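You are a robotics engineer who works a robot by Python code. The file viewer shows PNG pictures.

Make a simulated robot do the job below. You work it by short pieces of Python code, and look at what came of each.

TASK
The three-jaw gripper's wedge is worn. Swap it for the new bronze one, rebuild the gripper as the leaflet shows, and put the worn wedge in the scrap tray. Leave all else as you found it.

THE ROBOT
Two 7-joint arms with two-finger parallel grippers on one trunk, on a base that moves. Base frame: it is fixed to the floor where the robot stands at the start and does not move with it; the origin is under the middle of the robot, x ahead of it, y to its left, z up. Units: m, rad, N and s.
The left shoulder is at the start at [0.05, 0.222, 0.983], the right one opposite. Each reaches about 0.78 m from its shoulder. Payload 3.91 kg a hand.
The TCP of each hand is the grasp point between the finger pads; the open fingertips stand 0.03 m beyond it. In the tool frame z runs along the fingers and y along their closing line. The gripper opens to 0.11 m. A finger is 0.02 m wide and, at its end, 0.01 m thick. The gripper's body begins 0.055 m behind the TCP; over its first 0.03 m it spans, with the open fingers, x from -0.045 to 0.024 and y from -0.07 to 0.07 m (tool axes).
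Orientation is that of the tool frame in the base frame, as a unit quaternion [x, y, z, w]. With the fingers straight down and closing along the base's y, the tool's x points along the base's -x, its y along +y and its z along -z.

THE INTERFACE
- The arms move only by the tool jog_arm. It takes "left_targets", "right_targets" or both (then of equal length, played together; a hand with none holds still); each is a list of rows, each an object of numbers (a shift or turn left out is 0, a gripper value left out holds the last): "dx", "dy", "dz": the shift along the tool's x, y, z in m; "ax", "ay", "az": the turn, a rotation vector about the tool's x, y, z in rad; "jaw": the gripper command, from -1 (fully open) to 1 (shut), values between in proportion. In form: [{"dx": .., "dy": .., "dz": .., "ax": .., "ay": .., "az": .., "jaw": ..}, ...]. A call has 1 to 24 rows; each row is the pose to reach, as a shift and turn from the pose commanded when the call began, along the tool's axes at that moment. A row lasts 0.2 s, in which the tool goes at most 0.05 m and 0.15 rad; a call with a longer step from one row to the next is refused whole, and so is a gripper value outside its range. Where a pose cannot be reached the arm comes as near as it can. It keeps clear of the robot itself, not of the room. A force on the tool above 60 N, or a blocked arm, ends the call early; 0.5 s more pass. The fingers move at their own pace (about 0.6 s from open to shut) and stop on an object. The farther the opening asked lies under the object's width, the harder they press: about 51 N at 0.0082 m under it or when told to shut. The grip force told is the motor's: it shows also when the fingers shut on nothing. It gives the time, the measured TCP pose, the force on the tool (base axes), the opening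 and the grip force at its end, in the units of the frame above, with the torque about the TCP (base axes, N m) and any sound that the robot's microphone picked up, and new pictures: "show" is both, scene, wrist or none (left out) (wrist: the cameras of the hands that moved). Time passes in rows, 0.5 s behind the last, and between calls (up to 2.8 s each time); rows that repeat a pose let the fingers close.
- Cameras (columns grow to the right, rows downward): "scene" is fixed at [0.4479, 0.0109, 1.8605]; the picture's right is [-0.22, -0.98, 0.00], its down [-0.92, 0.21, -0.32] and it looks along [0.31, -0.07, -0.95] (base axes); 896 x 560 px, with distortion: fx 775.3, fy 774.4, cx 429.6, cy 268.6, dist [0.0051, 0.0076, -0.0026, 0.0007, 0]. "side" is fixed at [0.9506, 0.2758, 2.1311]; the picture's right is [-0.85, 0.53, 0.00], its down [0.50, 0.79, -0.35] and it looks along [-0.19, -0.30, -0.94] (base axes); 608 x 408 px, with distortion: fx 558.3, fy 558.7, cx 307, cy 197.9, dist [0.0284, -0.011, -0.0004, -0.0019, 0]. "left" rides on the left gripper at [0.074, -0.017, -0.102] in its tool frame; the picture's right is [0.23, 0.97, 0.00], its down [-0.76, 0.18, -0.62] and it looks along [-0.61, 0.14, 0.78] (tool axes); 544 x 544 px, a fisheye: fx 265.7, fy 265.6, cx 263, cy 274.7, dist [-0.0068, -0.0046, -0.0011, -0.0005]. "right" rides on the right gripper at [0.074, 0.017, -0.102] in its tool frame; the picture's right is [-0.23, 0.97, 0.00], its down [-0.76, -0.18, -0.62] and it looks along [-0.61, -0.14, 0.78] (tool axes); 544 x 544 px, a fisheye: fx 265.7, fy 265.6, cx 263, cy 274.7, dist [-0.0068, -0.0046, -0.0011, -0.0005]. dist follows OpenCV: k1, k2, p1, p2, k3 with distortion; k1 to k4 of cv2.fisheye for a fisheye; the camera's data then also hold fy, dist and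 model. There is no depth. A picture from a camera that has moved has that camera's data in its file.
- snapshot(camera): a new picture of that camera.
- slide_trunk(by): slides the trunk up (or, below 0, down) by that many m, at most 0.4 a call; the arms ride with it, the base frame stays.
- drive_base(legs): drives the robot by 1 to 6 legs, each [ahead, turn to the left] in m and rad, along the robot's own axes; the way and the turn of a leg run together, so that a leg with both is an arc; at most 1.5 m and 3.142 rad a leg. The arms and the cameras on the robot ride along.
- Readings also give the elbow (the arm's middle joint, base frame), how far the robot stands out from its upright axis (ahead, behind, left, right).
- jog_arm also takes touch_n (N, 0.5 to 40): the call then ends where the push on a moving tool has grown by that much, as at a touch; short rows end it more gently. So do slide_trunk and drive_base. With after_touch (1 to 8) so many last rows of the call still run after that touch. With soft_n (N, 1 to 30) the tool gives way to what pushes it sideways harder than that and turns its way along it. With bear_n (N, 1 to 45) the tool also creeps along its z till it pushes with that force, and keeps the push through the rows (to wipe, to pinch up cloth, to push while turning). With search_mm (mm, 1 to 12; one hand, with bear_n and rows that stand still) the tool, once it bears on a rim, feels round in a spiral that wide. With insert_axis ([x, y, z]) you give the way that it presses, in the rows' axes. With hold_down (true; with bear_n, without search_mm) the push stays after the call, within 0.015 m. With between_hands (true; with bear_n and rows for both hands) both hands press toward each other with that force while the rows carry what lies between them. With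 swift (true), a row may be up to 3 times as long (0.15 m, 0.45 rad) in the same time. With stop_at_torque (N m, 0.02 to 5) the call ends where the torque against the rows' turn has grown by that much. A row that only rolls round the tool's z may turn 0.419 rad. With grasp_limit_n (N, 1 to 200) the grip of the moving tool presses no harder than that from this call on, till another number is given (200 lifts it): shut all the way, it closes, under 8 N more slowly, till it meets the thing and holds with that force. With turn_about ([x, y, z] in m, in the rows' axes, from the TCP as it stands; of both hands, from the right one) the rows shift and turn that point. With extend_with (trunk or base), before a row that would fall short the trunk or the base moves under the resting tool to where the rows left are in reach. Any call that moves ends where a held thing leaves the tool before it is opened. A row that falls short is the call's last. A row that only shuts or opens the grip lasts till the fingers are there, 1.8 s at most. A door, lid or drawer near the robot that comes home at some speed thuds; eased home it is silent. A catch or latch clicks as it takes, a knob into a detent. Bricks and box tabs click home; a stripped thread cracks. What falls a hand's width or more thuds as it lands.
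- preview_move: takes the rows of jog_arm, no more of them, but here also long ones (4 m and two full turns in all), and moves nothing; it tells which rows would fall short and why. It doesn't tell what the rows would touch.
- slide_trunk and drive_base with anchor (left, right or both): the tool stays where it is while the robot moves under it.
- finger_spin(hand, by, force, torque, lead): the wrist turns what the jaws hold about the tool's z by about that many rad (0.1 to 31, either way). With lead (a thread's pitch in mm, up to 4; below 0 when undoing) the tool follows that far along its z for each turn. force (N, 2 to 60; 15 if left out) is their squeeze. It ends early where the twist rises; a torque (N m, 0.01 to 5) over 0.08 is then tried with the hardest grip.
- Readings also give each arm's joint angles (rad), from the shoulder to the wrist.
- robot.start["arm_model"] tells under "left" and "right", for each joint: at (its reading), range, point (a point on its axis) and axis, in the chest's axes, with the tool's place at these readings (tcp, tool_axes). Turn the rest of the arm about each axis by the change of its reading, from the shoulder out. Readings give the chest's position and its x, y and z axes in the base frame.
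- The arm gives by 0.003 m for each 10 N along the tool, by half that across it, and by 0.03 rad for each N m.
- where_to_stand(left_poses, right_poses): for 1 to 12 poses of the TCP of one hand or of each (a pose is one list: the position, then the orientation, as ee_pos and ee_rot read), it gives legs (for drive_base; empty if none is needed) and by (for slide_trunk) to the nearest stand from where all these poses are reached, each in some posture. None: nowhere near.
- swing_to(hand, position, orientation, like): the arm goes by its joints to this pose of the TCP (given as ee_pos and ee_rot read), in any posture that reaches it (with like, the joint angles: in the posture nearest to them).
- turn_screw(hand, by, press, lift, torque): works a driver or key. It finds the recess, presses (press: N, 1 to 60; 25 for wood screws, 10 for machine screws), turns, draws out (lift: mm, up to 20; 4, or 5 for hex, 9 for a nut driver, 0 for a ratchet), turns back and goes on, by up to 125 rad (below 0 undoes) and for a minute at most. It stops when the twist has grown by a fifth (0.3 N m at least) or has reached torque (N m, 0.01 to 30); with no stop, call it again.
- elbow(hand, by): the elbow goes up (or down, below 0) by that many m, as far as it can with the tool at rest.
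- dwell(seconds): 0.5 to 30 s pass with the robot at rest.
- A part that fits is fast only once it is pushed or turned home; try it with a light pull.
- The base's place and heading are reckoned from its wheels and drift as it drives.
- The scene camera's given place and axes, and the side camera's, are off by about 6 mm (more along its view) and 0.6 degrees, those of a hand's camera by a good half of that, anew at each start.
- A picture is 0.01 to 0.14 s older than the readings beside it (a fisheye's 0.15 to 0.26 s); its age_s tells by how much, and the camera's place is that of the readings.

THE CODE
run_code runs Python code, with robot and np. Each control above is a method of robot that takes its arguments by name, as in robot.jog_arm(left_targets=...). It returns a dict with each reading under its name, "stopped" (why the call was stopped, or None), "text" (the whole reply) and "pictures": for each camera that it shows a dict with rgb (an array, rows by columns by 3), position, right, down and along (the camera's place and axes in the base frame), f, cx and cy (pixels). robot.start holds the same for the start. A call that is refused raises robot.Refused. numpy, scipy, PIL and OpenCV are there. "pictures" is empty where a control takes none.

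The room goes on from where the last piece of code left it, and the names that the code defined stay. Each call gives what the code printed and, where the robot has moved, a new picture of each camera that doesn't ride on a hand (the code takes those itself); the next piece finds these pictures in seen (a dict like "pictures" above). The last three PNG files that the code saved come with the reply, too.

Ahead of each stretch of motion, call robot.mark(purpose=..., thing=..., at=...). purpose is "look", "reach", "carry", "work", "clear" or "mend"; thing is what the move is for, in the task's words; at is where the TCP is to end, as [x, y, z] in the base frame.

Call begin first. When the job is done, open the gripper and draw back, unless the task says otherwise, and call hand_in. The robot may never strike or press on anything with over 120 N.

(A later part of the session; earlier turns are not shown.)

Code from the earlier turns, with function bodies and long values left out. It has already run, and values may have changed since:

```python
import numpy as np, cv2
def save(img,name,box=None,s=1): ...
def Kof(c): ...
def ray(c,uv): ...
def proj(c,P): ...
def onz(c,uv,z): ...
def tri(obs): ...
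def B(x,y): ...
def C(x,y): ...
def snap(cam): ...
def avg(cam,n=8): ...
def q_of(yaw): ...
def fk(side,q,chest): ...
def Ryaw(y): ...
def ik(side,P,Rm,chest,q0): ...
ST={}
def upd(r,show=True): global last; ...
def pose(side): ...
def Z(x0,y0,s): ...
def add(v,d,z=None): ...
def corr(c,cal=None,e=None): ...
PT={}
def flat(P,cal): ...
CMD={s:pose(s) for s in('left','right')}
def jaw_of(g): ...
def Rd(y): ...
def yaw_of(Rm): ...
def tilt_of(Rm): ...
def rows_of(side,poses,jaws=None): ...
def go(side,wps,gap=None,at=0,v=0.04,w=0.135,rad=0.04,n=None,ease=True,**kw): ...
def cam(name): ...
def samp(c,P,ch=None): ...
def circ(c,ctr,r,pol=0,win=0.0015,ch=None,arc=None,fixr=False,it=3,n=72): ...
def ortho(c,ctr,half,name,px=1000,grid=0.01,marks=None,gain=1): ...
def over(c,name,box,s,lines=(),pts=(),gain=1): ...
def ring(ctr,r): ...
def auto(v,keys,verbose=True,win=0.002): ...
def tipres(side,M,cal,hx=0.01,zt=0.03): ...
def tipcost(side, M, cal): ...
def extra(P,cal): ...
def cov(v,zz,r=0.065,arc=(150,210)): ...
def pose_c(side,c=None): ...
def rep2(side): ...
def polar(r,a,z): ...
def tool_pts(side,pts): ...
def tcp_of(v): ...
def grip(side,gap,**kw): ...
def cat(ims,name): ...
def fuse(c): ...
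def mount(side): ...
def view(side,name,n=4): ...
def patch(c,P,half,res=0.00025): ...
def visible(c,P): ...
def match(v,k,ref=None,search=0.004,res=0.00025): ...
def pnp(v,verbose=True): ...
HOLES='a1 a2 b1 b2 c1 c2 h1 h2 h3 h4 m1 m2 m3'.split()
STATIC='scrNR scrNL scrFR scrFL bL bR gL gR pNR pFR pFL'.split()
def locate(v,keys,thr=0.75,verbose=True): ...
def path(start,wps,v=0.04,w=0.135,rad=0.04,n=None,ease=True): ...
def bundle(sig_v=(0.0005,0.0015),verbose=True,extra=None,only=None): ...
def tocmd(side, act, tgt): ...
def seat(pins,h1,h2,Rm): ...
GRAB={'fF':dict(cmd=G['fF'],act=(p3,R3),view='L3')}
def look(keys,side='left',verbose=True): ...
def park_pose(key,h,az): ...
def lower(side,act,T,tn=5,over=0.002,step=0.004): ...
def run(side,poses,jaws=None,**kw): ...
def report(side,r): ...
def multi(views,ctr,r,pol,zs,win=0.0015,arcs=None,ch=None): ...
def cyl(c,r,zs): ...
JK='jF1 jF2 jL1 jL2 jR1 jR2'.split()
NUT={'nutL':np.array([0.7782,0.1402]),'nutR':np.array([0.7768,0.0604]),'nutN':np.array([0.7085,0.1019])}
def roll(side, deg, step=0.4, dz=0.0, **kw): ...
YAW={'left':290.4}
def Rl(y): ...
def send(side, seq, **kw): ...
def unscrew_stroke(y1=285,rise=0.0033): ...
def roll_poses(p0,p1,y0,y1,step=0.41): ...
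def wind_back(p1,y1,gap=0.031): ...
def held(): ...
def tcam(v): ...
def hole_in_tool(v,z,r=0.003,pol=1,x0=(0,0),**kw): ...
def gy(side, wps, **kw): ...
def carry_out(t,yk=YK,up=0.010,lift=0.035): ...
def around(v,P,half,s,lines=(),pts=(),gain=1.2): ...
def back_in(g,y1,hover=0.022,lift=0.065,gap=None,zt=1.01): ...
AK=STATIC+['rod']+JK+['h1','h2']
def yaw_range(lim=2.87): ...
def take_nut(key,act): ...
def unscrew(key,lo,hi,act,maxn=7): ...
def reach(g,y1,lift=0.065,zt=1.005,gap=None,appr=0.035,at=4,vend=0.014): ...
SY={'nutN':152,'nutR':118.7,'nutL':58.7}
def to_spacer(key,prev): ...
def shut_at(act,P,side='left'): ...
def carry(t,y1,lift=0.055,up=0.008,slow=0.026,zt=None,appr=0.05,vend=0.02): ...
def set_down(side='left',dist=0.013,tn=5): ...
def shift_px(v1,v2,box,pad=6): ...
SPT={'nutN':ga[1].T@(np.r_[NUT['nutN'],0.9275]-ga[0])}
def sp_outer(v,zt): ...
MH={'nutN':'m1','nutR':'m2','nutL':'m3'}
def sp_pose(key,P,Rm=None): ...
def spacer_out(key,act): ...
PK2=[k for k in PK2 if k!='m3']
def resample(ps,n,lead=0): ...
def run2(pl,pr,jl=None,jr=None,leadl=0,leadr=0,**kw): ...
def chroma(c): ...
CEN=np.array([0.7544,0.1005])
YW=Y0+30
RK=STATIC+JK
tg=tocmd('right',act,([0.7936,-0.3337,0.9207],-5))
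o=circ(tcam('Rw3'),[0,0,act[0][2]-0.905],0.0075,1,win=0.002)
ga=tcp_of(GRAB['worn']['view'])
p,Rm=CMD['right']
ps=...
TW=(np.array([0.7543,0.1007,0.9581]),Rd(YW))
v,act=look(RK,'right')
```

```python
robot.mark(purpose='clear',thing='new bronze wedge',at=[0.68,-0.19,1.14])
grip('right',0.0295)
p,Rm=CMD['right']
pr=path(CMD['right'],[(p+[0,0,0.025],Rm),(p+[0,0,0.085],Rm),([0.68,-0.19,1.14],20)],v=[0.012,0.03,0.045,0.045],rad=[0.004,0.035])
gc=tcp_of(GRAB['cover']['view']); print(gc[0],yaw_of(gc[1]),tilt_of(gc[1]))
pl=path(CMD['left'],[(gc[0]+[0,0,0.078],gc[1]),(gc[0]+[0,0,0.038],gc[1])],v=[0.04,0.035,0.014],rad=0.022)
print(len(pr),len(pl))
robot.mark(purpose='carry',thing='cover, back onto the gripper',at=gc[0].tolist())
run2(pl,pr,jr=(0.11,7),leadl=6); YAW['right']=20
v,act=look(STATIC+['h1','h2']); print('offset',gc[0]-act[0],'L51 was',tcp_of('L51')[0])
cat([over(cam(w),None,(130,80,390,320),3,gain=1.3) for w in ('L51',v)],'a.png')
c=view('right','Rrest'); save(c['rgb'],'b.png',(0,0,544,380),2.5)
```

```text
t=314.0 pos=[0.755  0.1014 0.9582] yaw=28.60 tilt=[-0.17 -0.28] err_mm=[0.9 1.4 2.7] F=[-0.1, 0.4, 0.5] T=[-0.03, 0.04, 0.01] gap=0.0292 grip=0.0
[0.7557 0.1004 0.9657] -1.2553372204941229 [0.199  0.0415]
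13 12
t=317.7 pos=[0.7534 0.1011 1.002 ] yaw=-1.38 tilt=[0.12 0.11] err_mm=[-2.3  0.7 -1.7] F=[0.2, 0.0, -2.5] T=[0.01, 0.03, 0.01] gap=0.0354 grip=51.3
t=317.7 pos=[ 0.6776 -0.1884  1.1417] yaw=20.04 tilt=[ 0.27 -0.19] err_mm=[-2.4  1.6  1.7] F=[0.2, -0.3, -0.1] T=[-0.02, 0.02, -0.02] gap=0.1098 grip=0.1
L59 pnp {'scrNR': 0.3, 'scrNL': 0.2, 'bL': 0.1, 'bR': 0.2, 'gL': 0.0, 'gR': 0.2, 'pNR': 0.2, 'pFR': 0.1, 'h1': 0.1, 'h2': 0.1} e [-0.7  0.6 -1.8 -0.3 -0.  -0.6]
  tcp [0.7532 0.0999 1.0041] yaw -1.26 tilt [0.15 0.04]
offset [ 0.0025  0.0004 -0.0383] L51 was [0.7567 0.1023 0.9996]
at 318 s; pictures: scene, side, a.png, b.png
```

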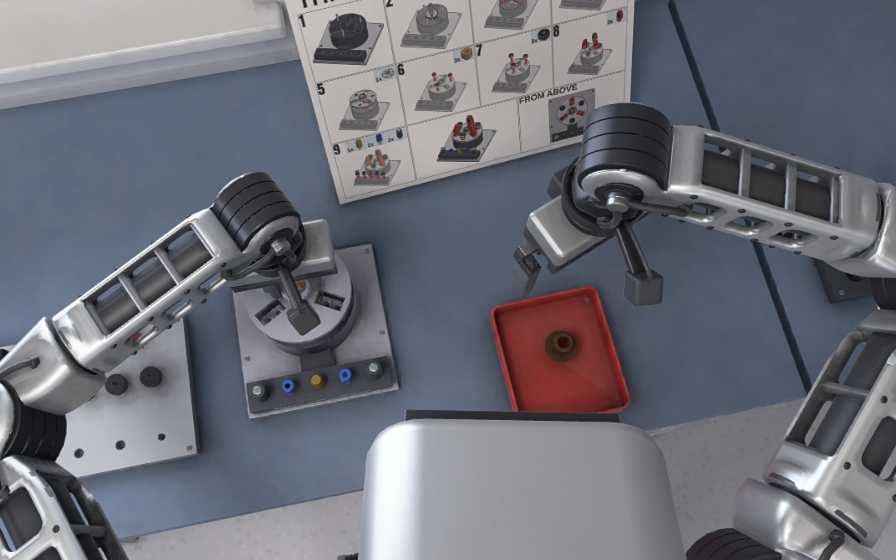

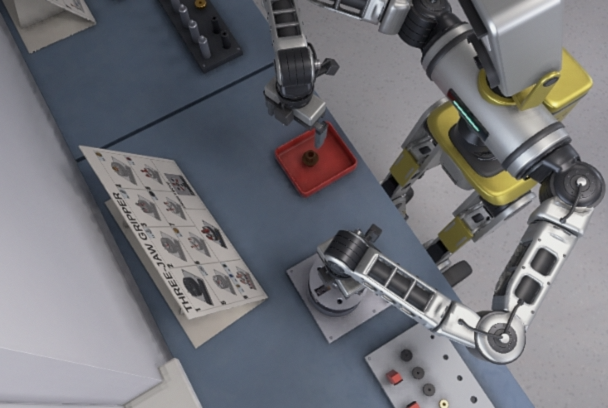

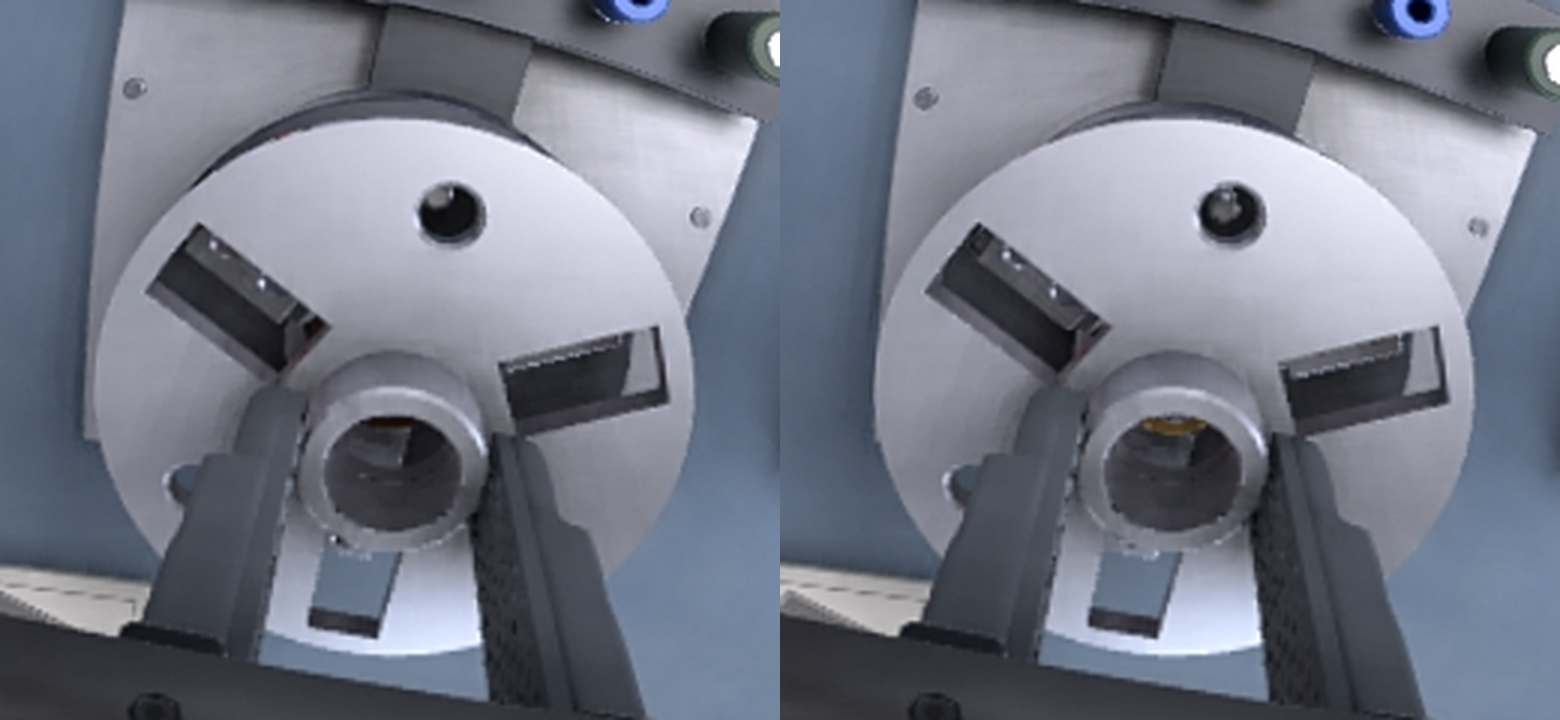

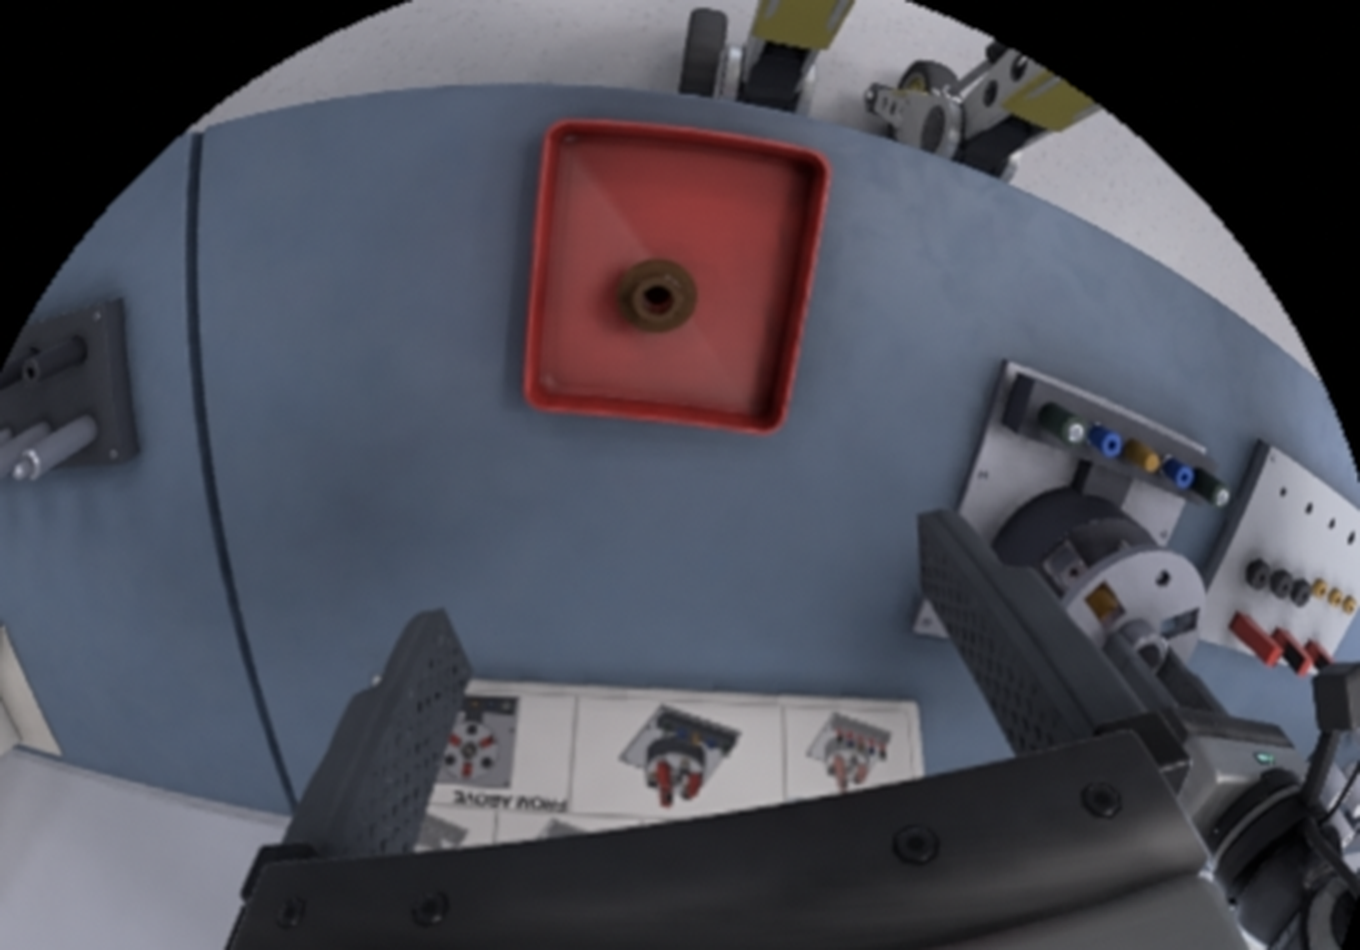

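```python
pc,Rc=tocmd('left',act,gc); p=CMD['left'][0]
run('left',[(np.r_[pc[:2],p[2]-d],Rc) for d in (0.002,0.006,0.010,0.013,0.0142,0.0143)],touch_n=6)
v,act=look(STATIC+['h1','h2']); print('offset',gc[0]-act[0],yaw_of(gc[1])-yaw_of(act[1]))
over(cam(v),'a.png',(130,80,390,320),3,gain=1.3)
```

```text
t=319.2 pos=[0.7554 0.1012 0.9884] yaw=-1.38 tilt=[0.12 0.11] err_mm=[-2.8  0.4 -1. ] F=[0.9, -0.3, -2.6] T=[0.0, -0.02, -0.01] gap=0.0354 grip=51.1
L60 pnp {'scrNR': 0.1, 'scrNL': 0.1, 'bL': 0.1, 'bR': 0.1, 'gL': 0.1, 'gR': 0.1, 'pNR': 0.2, 'pFR': 0.1, 'h1': 0.1, 'h2': 0.2} e [-0.2  0.7  0.4 -0.8 -0.8 -0.2]
  tcp [0.7566 0.1012 0.9893] yaw -1.29 tilt [0.19 0.03]
offset [-0.0009 -0.0008 -0.0235] 0.032325961765939715
at 319 s; pictures: scene, side, a.png
```

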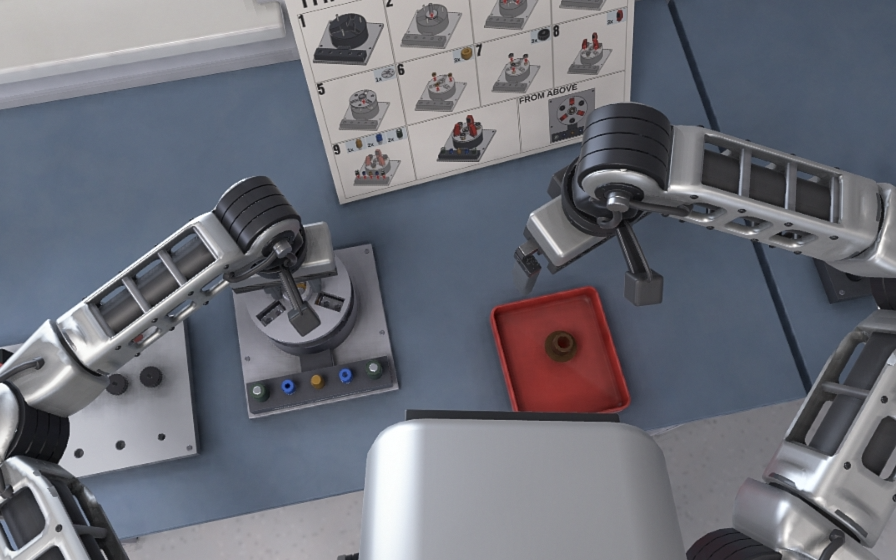

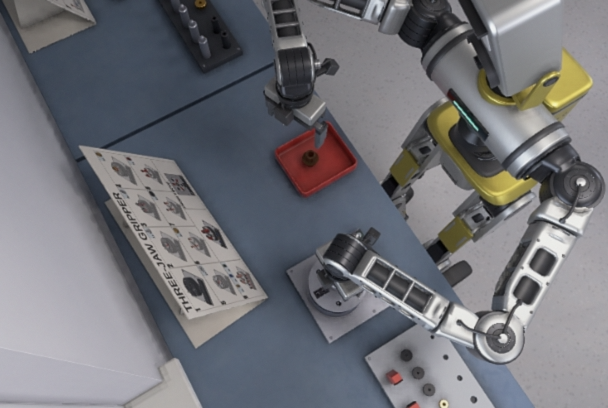

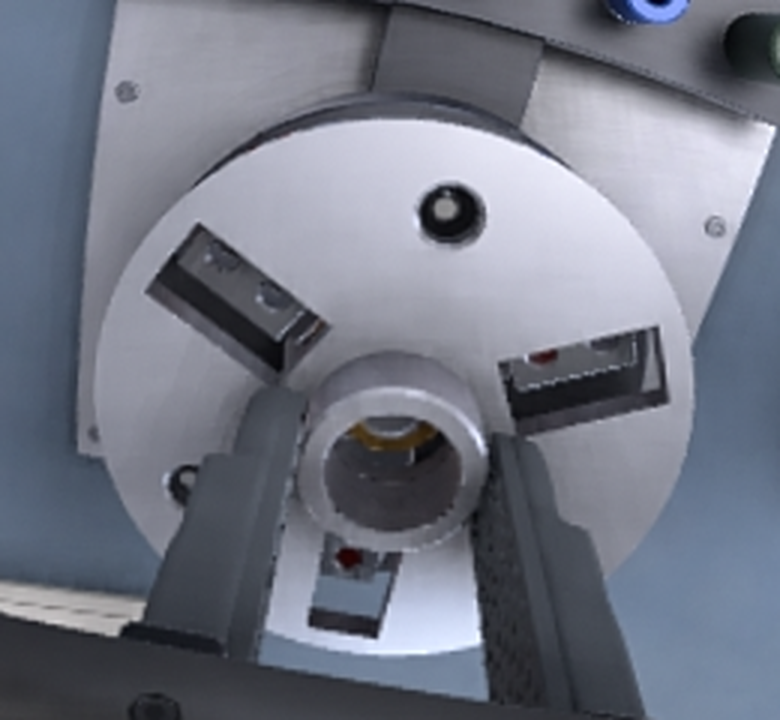

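```python
lower('left',act,(gc[0]+[0.0001,0.0001,0],gc[1]),tn=9,over=0.004,step=0.003)
v,act=look(STATIC+['h1','h2']); print('offset',gc[0]-act[0],yaw_of(gc[1])-yaw_of(act[1]))
cat([over(cam(w),None,(130,80,390,320),3,gain=1.3) for w in (GRAB['cover']['view'],v)],'a.png')
```

```text
t=322.2 pos=[0.7557 0.1013 0.9654] yaw=-1.38 tilt=[0.12 0.11] err_mm=[-1.8  1.3  0. ] F=[0.0, 0.6, -2.2] T=[0.0, -0.02, 0.02] gap=0.0354 grip=51.0
   > stopped in row 11 (left hand): the force on the tool changed by as much as was asked; the commanded pose now lies on the row's line, as far along as the tool got
L61 pnp {'scrNR': 0.2, 'scrNL': 0.1, 'scrFR': 0.3, 'bL': 0.1, 'bR': 0.1, 'gL': 0.1, 'gR': 0.1, 'pNR': 0.2, 'pFR': 0.0, 'h1': 0.2, 'h2': 0.0} e [-0.2 -0.3 -0.1 -0.2  0.  -0.6]
  tcp [0.7558 0.1005 0.9658] yaw -1.34 tilt [0.09 0.04]
offset [-0.     -0.0002 -0.    ] 0.08613255075749393
at 322 s; pictures: scene, side, a.png
```

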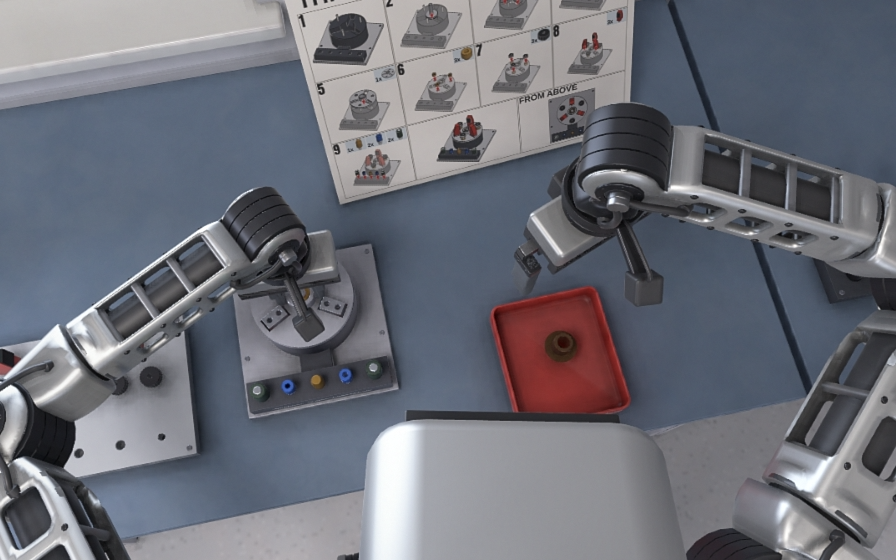

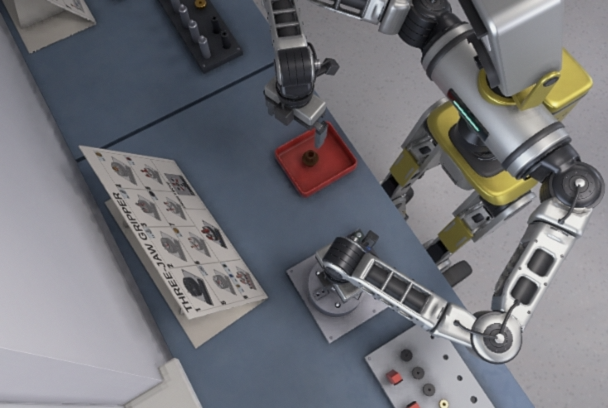

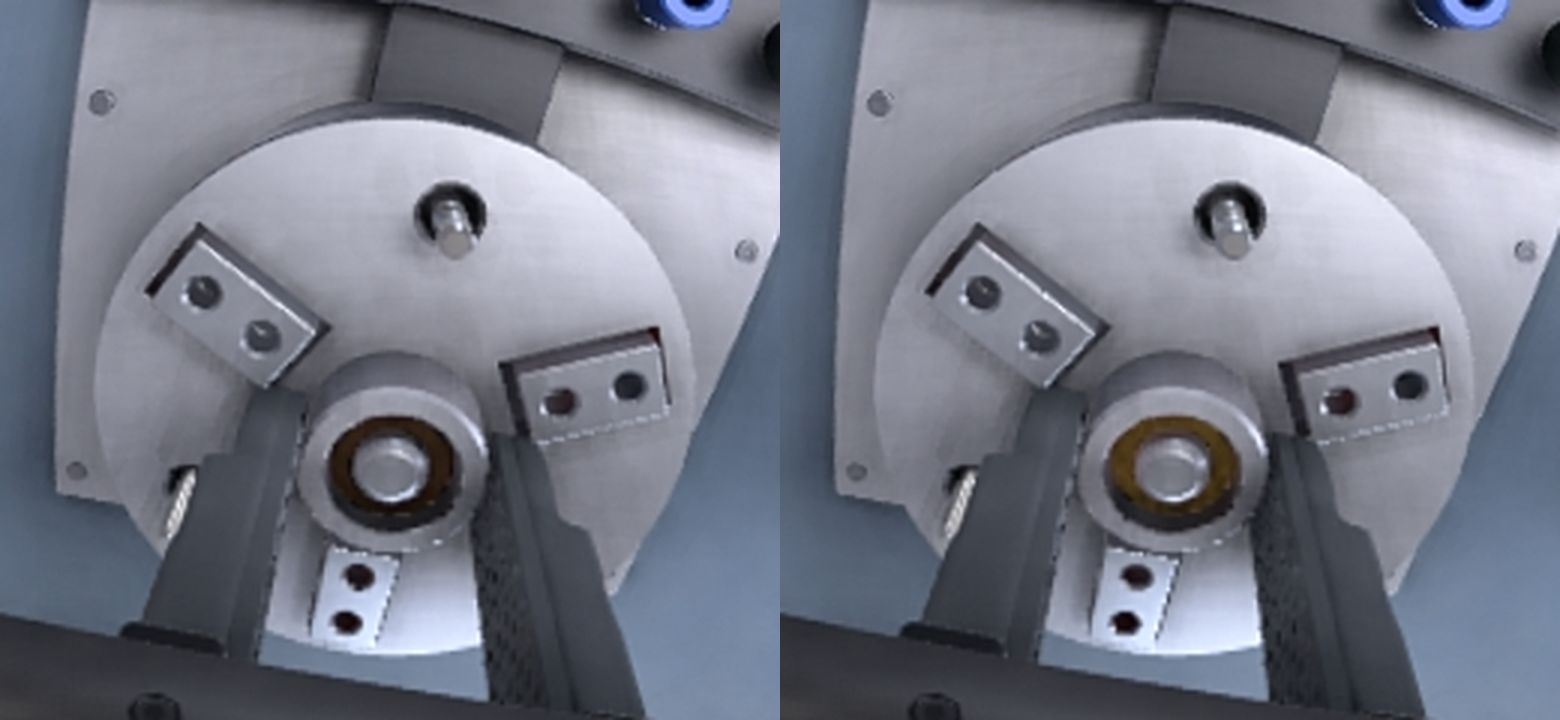

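```python
def sp_world(w,P,zb):
    c=chroma(cam(w)); d=np.degrees(np.arctan2(*(np.array(c['position'][:2])-P[:2])[::-1]))
    a=circ(c,np.r_[P[:2],zb],0.009,-1,win=0.0018,arc=(d-60,d+60),fixr=True)[0]
    b=circ(c,np.r_[P[:2],zb+0.009],0.009,-1,win=0.0018,arc=(d+90,d+270),fixr=True)[0]
    return a[:2],b[:2]
for k,ws in dict(nutN=['L31','L35','L36','S4'],nutR=['L41','L42','L45','S4','L36'],nutL=['L31','L45','L46','S4']).items():
    o=[sp_world(w,NUT[k],0.9275) for w in ws]
    print(k,[np.round((a+b)/2*1000,1).tolist() for a,b in o], 'grasp',tcp_of(GRAB['sp'+k]['view'])[0]+tcp_of(GRAB['sp'+k]['view'])[1]@np.r_[SPT[k][0],0,SPT[k][2]])
for w in ('L18','L20','L28'): print(w,tcp_of(w)[0])
print([np.round(polar(0.046,a,0)[:2]*1000,1).tolist() for a in (180,-60,60)])
pp=[np.r_[NUT[k],zz] for k in NUT for zz in (0.9215,0.9485)]
cat([around(w,np.r_[NUT[k],0.94],22,9,pts=pp,gain=1.3) for w,k in(('R55','nutN'),('R55','nutR'),('R52','nutL'),('L61','nutN'))],'a.png')
```

```text
nutN [[708.7, 101.5], [708.4, 101.2], [708.8, 101.2], [708.6, 101.6]] grasp [0.7084 0.1014 0.9275]
nutR [[776.5, 60.1], [776.3, 59.7], [777.0, 59.6], [776.6, 60.0], [776.4, 59.9]] grasp [0.7763 0.0601 0.9276]
nutL [[778.1, 139.6], [778.2, 139.0], [777.8, 139.4], [778.4, 139.9]] grasp [0.7782 0.14   0.9274]
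L18 [0.7783 0.1395 0.9733]
L20 [0.778  0.14   0.9736]
L28 [0.7085 0.1012 0.9731]
[[708.4, 101.5], [776.5, 60.2], [778.3, 139.8]]
at 322 s; pictures: a.png
```

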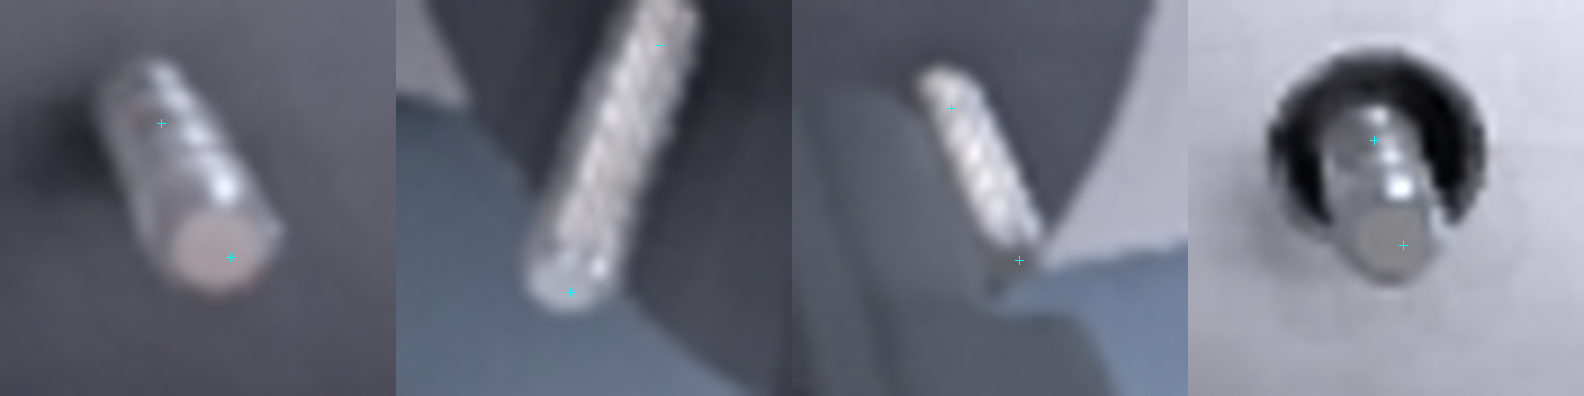

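```python
NUT={'nutN':np.array([0.7085,0.1014]),'nutR':np.array([0.7765,0.0600]),'nutL':np.array([0.7782,0.1397])}
ZP=float(np.mean([PT[k][2] for k in HOLES])); print(ZP)
def depart_reach(g,y1,gap,up=0.05,zt=1.015):
    p=CMD['left'][0]; y0=YAW['left']; f=lambda s:y0+(y1-y0)*s; g=np.array(g,float)
    wps=[(p+[0,0,0.024],f(0.0)),(p+[0,0,up],f(0.08)),(np.r_[(p[:2]+g[:2])/2,zt],f(0.55)),(g+[0,0,0.075],f(0.97)),(g+[0,0,0.025],y1),(g,y1)]
    return gy('left',wps,v=[0.025,0.035,0.045,0.045,0.04,0.02,0.013],w=0.147,rad=[0.005,0.02,0.06,0.025,0.005],gap=gap,at=4)
def fetch_spacer(key,prev,opening):
    robot.mark(purpose='clear',thing=prev,at=(CMD['left'][0]+[0,0,0.05]).tolist())
    grip('left',opening)
    g=np.r_[PT[MH[key]][:2],ZP+0.0335]
    robot.mark(purpose='reach',thing='brass spacer in the parts plate',at=g.tolist())
    depart_reach(g,SY[key],0.027)
    v,act=look(PK2); a,b=sp_world(v,PT[MH[key]],ZP); P=np.r_[(a+b)/2,ZP+0.0328]
    print('spacer',a,b,'hole',PT[MH[key]],'offset',P-act[0])
    over(cam(v),'a.png',(160,140,340,300),5,lines=cyl(P,0.009,(ZP,ZP+0.009)),gain=1.4)
    return P,act
P,act=fetch_spacer('nutL','cover',0.044)
```

```text
0.8744667554110431
t=322.8 pos=[0.7549 0.1003 0.9655] yaw=-1.26 tilt=[ 0.34 -0.  ] err_mm=[-2.6  0.3  0.1] F=[-0.5, 0.0, -0.1] T=[0.0, 0.02, 0.01] gap=0.0443 grip=0.0
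t=326.3 pos=[0.6958 0.5079 0.909 ] yaw=58.41 tilt=[-0.26 -0.01] err_mm=[-1.4  1.1  1. ] F=[1.2, -0.2, 0.2] T=[0.0, 0.03, -0.04] gap=0.0273 grip=0.1
L62 pnp {'h3': 0.1, 'h4': 0.3, 'h5': 0.5} e [-0.5  0.2 -0.9 -0.  -0.1 -0.3]
  tcp [0.6967 0.5073 0.9096] yaw 58.39 tilt [-0.25 -0.05]
spacer [0.697  0.5073] [0.6968 0.5067] hole [0.6972 0.5068 0.8744] offset [ 0.0003 -0.0003 -0.0023]
at 326 s; pictures: scene, side, a.png
```

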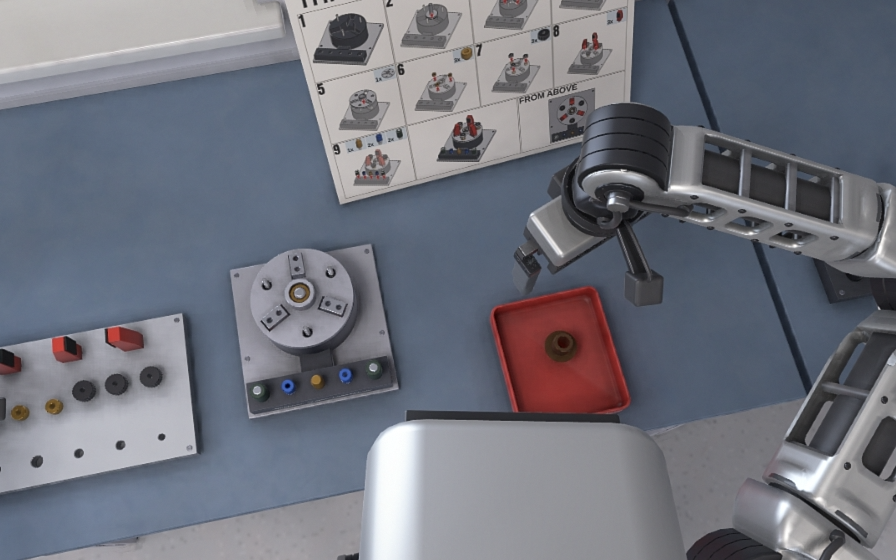

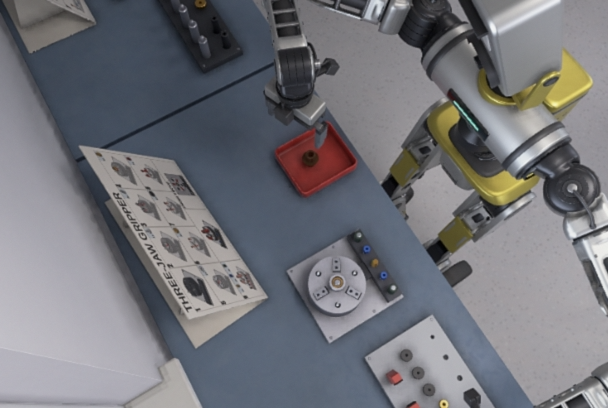

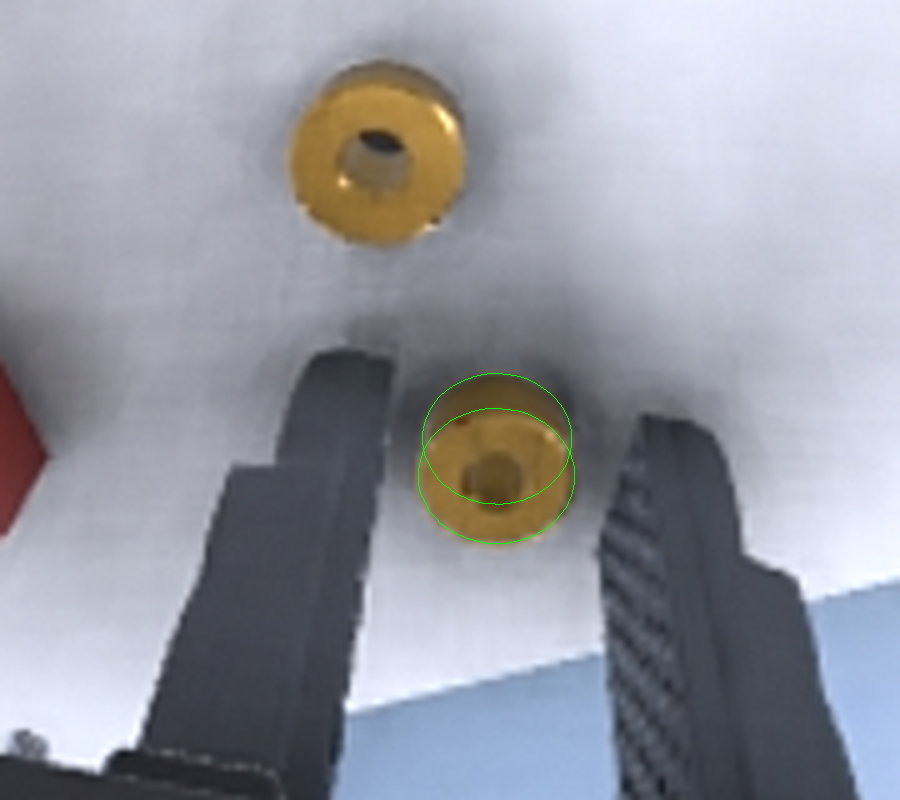

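```python
def spacer_in(key,P,act):
    shut_at(act,P)
    assert abs(ST['left_finger_gap']-0.017)<0.002
    v,act=look(PK2,verbose=False); zt=act[0][2]-ZP
    o=sp_outer(v,zt-0.009); SPT[key]=np.array([(o[0][0][0]+o[1][0][0])/2,0,zt]); print('in tool',o[0][0],o[1][0])
    T=sp_pose(key,np.r_[NUT[key],0.9272])
    robot.mark(purpose='carry',thing='brass spacer, onto its stud',at=T[0].tolist())
    p=CMD['left'][0]; y=SY[key]; t=T[0]
    go('left',[(p+[0,0,0.014],CMD['left'][1]),(p+[0,0,0.085],y),(np.r_[(p[:2]+t[:2])/2,1.025],y),(t+[0,0,0.07],y),(t+[0,0,0.034],y)],v=[0.012,0.025,0.045,0.045,0.03,0.012],rad=[0.003,0.035,0.06,0.018])
    v,act=look(AK); o=sp_outer(v,zt-0.009); print('in tool now',o[0][0],o[1][0],'to seat',T[0]-act[0])
    over(cam(v),'a.png',(160,120,360,300),5,pts=[np.r_[NUT[key],0.948],np.r_[NUT[key],0.9272]],gain=1.4)
    return T,act
T,act=spacer_in('nutL',P,act)
```

```text
t=327.0 pos=[0.6969 0.5072 0.9073] yaw=58.41 tilt=[-0.1  -0.06] err_mm=[-0.6  0.7  1.7] F=[-1.0, -0.6, 3.9] T=[-0.03, -0.01, -0.02] gap=0.0163 grip=51.3
in tool [0.     0.0005 0.0247] [-0.0005  0.0004  0.0337]
t=330.6 pos=[0.7761 0.1404 0.9948] yaw=58.41 tilt=[-0.26 -0.01] err_mm=[-2.   0.9 -0.1] F=[-0.3, 0.7, -0.4] T=[-0.01, 0.01, 0.01] gap=0.0163 grip=50.8
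L64 pnp {'scrNR': 0.2, 'scrNL': 0.2, 'scrFR': 0.3, 'bL': 0.0, 'bR': 0.3, 'gL': 0.1, 'gR': 0.3, 'pNR': 0.3, 'jF1': 0.8, 'jF2': 0.1, 'jL1': 0.5, 'jL2': 0.3, 'jR2': 1.4, 'h1': 0.3, 'h2': 0.2} e [-0.6  0.6 -0.4 -0.9  0.   0.5]
  tcp [0.7766 0.1399 0.9959] yaw 58.37 tilt [-0.25  0.07]
in tool now [0.0001 0.0004 0.0247] [-0.0006  0.      0.0337] to seat [ 0.0015 -0.0005 -0.035 ]
at 331 s; pictures: scene, side, a.png
```

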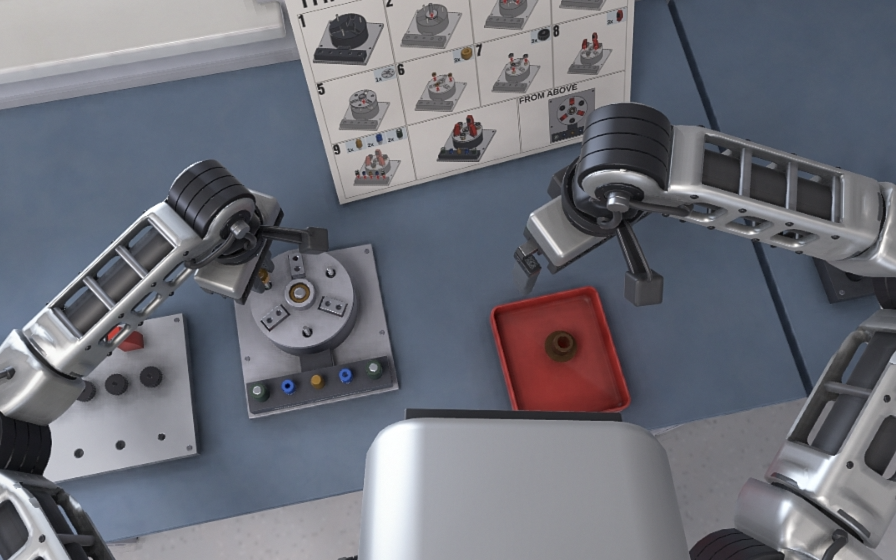

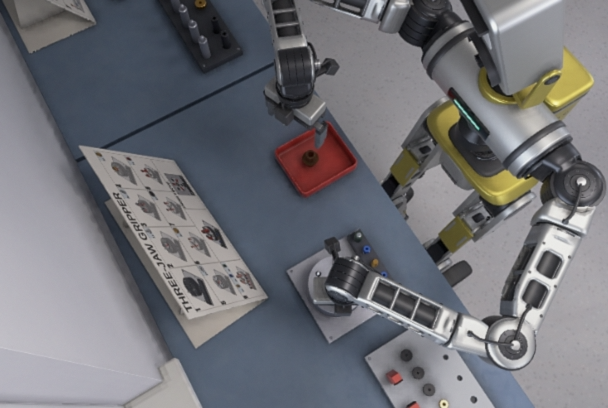

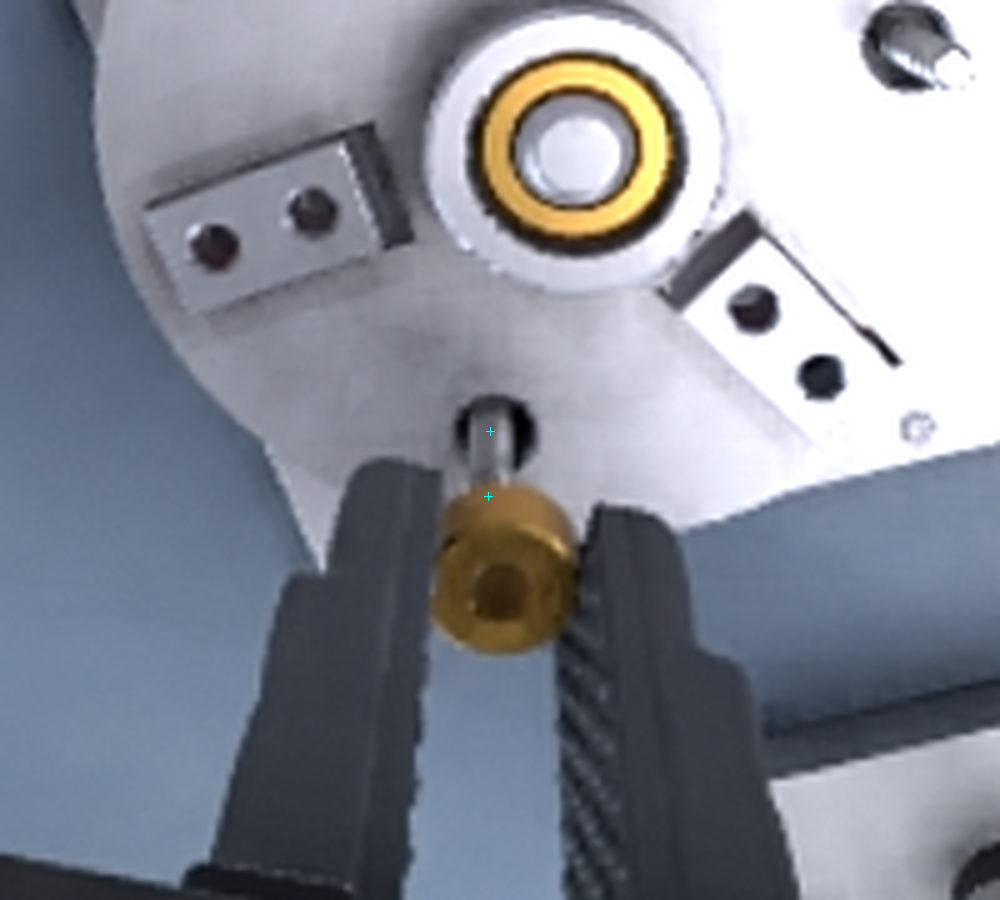

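```python
def cover_hole(v,key):
    c=cam(v); d=np.degrees(np.arctan2(*(np.array(c['position'][:2])-NUT[key])[::-1]))
    return circ(c,np.r_[NUT[key],0.9272],0.006,1,win=0.0015,arc=(d-115,d+115))
v='L64'; h=cover_hole(v,'nutL'); print(h,(h[0][:2]-NUT['nutL'])*1000)
def seat_spacer(key,v,act):
    h=cover_hole(v,key); d=h[0][:2]-NUT[key]; print('hole minus stud',d*1000,h[1])
    d=np.clip(d*0.4,-0.0003,0.0003)
    T=sp_pose(key,np.r_[NUT[key]+d,0.9272])
    lower('left',act,T,tn=7,over=0.004,step=0.0035)
    v,act=look(AK); print('to seat',T[0]-act[0])
    over(cam(v),'b.png',(160,140,340,300),5,lines=cyl(NUT[key],0.009,(0.9272,0.9362)),gain=1.4)
    return T,act
T,act=seat_spacer('nutL',v,act)
```

```text
(array([0.7776, 0.14  , 0.9272]), np.float64(0.0057957201139265625), np.float64(0.0762163699613008)) [-0.5995  0.2517]
hole minus stud [-0.5995  0.2517] 0.0057957201139265625
t=333.4 pos=[0.7786 0.1404 0.96  ] yaw=58.92 tilt=[ 0.41 -0.03] err_mm=[-0.7  1.3  4.1] F=[-0.2, 2.0, 6.0] T=[0.05, 0.07, 0.01] gap=0.0163 grip=51.2
L65 pnp {'scrNR': 0.2, 'scrFR': 0.3, 'bL': 0.1, 'bR': 0.2, 'gL': 0.3, 'pNR': 0.4, 'jF1': 0.3, 'jF2': 0.4, 'jL1': 0.6, 'jL2': 0.4, 'h1': 0.2} e [ 0.1 -0.8 -0.3  0.   1.6  1.3]
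  tcp [0.7779 0.1395 0.9598] yaw 58.91 tilt [0.28 0.01]
to seat [-0.0001  0.0001  0.0011]
at 333 s; pictures: scene, side, b.png
```

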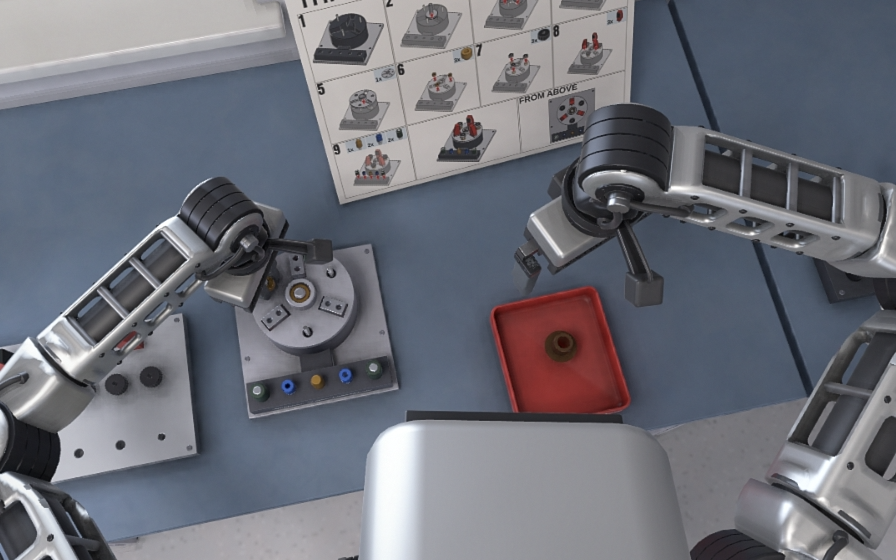

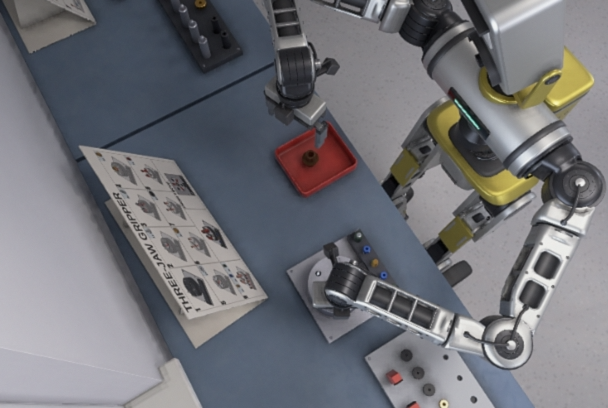

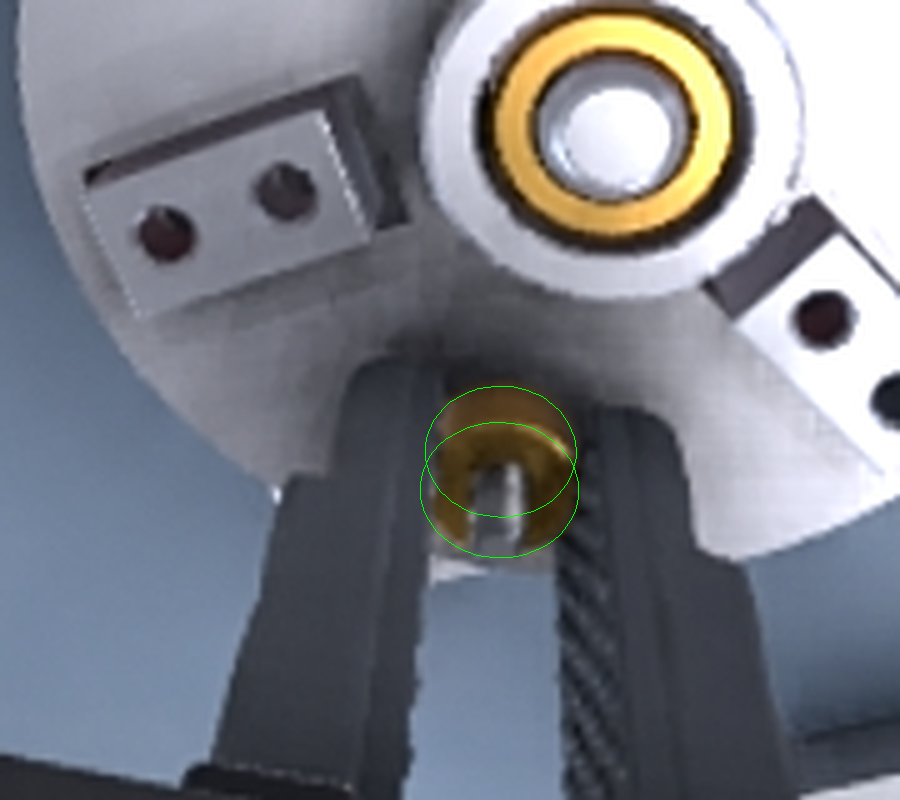

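```python
_grip=grip
def grip(side,gap,**kw):
    p,Rm=CMD[side]; dz=pose(side)[0][2]-p[2]
    if gap>0 and ST[side+'_wrist_force'][2]>3 and dz>0.001:
        q=(p+[0,0,dz*0.8],Rm); return run(side,[q,q],[None,jaw_of(gap)],**kw)
    return _grip(side,gap,**kw)
P,act=fetch_spacer('nutR','brass spacer',0.026)
assert np.abs(P-act[0]).max()<0.004
T,act=spacer_in('nutR',P,act)
```

```text
t=334.1 pos=[0.7785 0.1401 0.9599] yaw=58.67 tilt=[0.26 0.01] err_mm=[-0.8  1.   0.7] F=[-0.2, 1.8, 0.1] T=[0.03, 0.0, 0.01] gap=0.0265 grip=0.1
t=337.4 pos=[0.6945 0.469  0.9078] yaw=118.56 tilt=[-0.14  0.22] err_mm=[-2.   2.1 -0.2] F=[-1.2, 0.1, 0.2] T=[0.02, -0.03, 0.01] gap=0.0265 grip=0.0
L66 pnp {'pFL': 0.2, 'h1': 0.2, 'h2': 0.2, 'h3': 0.2, 'h4': 0.5} e [-0.1  0.2 -2.   0.7  0.1  0.4]
  tcp [0.6957 0.4677 0.9095] yaw 118.48 tilt [-0.12  0.19]
spacer [0.696  0.4676] [0.6961 0.4673] hole [0.6965 0.4669 0.8743] offset [ 0.0004 -0.0003 -0.0023]
t=338.1 pos=[0.6961 0.4672 0.9082] yaw=118.41 tilt=[-0.14  0.22] err_mm=[-0.8  0.6  2.5] F=[-1.0, 0.4, 2.1] T=[-0.01, 0.08, 0.0] gap=0.0163 grip=50.9
in tool [0.0009 0.0005 0.0243] [0.0003 0.     0.0333]
t=341.8 pos=[0.7735 0.0617 0.9945] yaw=118.41 tilt=[-0.06 -0.1 ] err_mm=[-2.7  1.2  0. ] F=[-0.1, 0.0, -0.5] T=[0.04, 0.02, -0.02] gap=0.0163 grip=50.8
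L68 pnp {'scrNR': 0.2, 'scrFR': 0.3, 'scrFL': 0.1, 'bR': 0.3, 'gR': 0.3, 'jF1': 0.1, 'jF2': 0.3, 'jR2': 1.1} e [-0.6  1.2 -1.8 -0.3  0.5 -0.4]
  tcp [0.7743 0.0612 0.9966] yaw 118.51 tilt [-0.07 -0.12]
in tool now [-0.0003  0.0002  0.0243] [-0.0001  0.0001  0.0333] to seat [ 0.002  -0.0007 -0.0361]
at 342 s; pictures: scene, side, a.png
```

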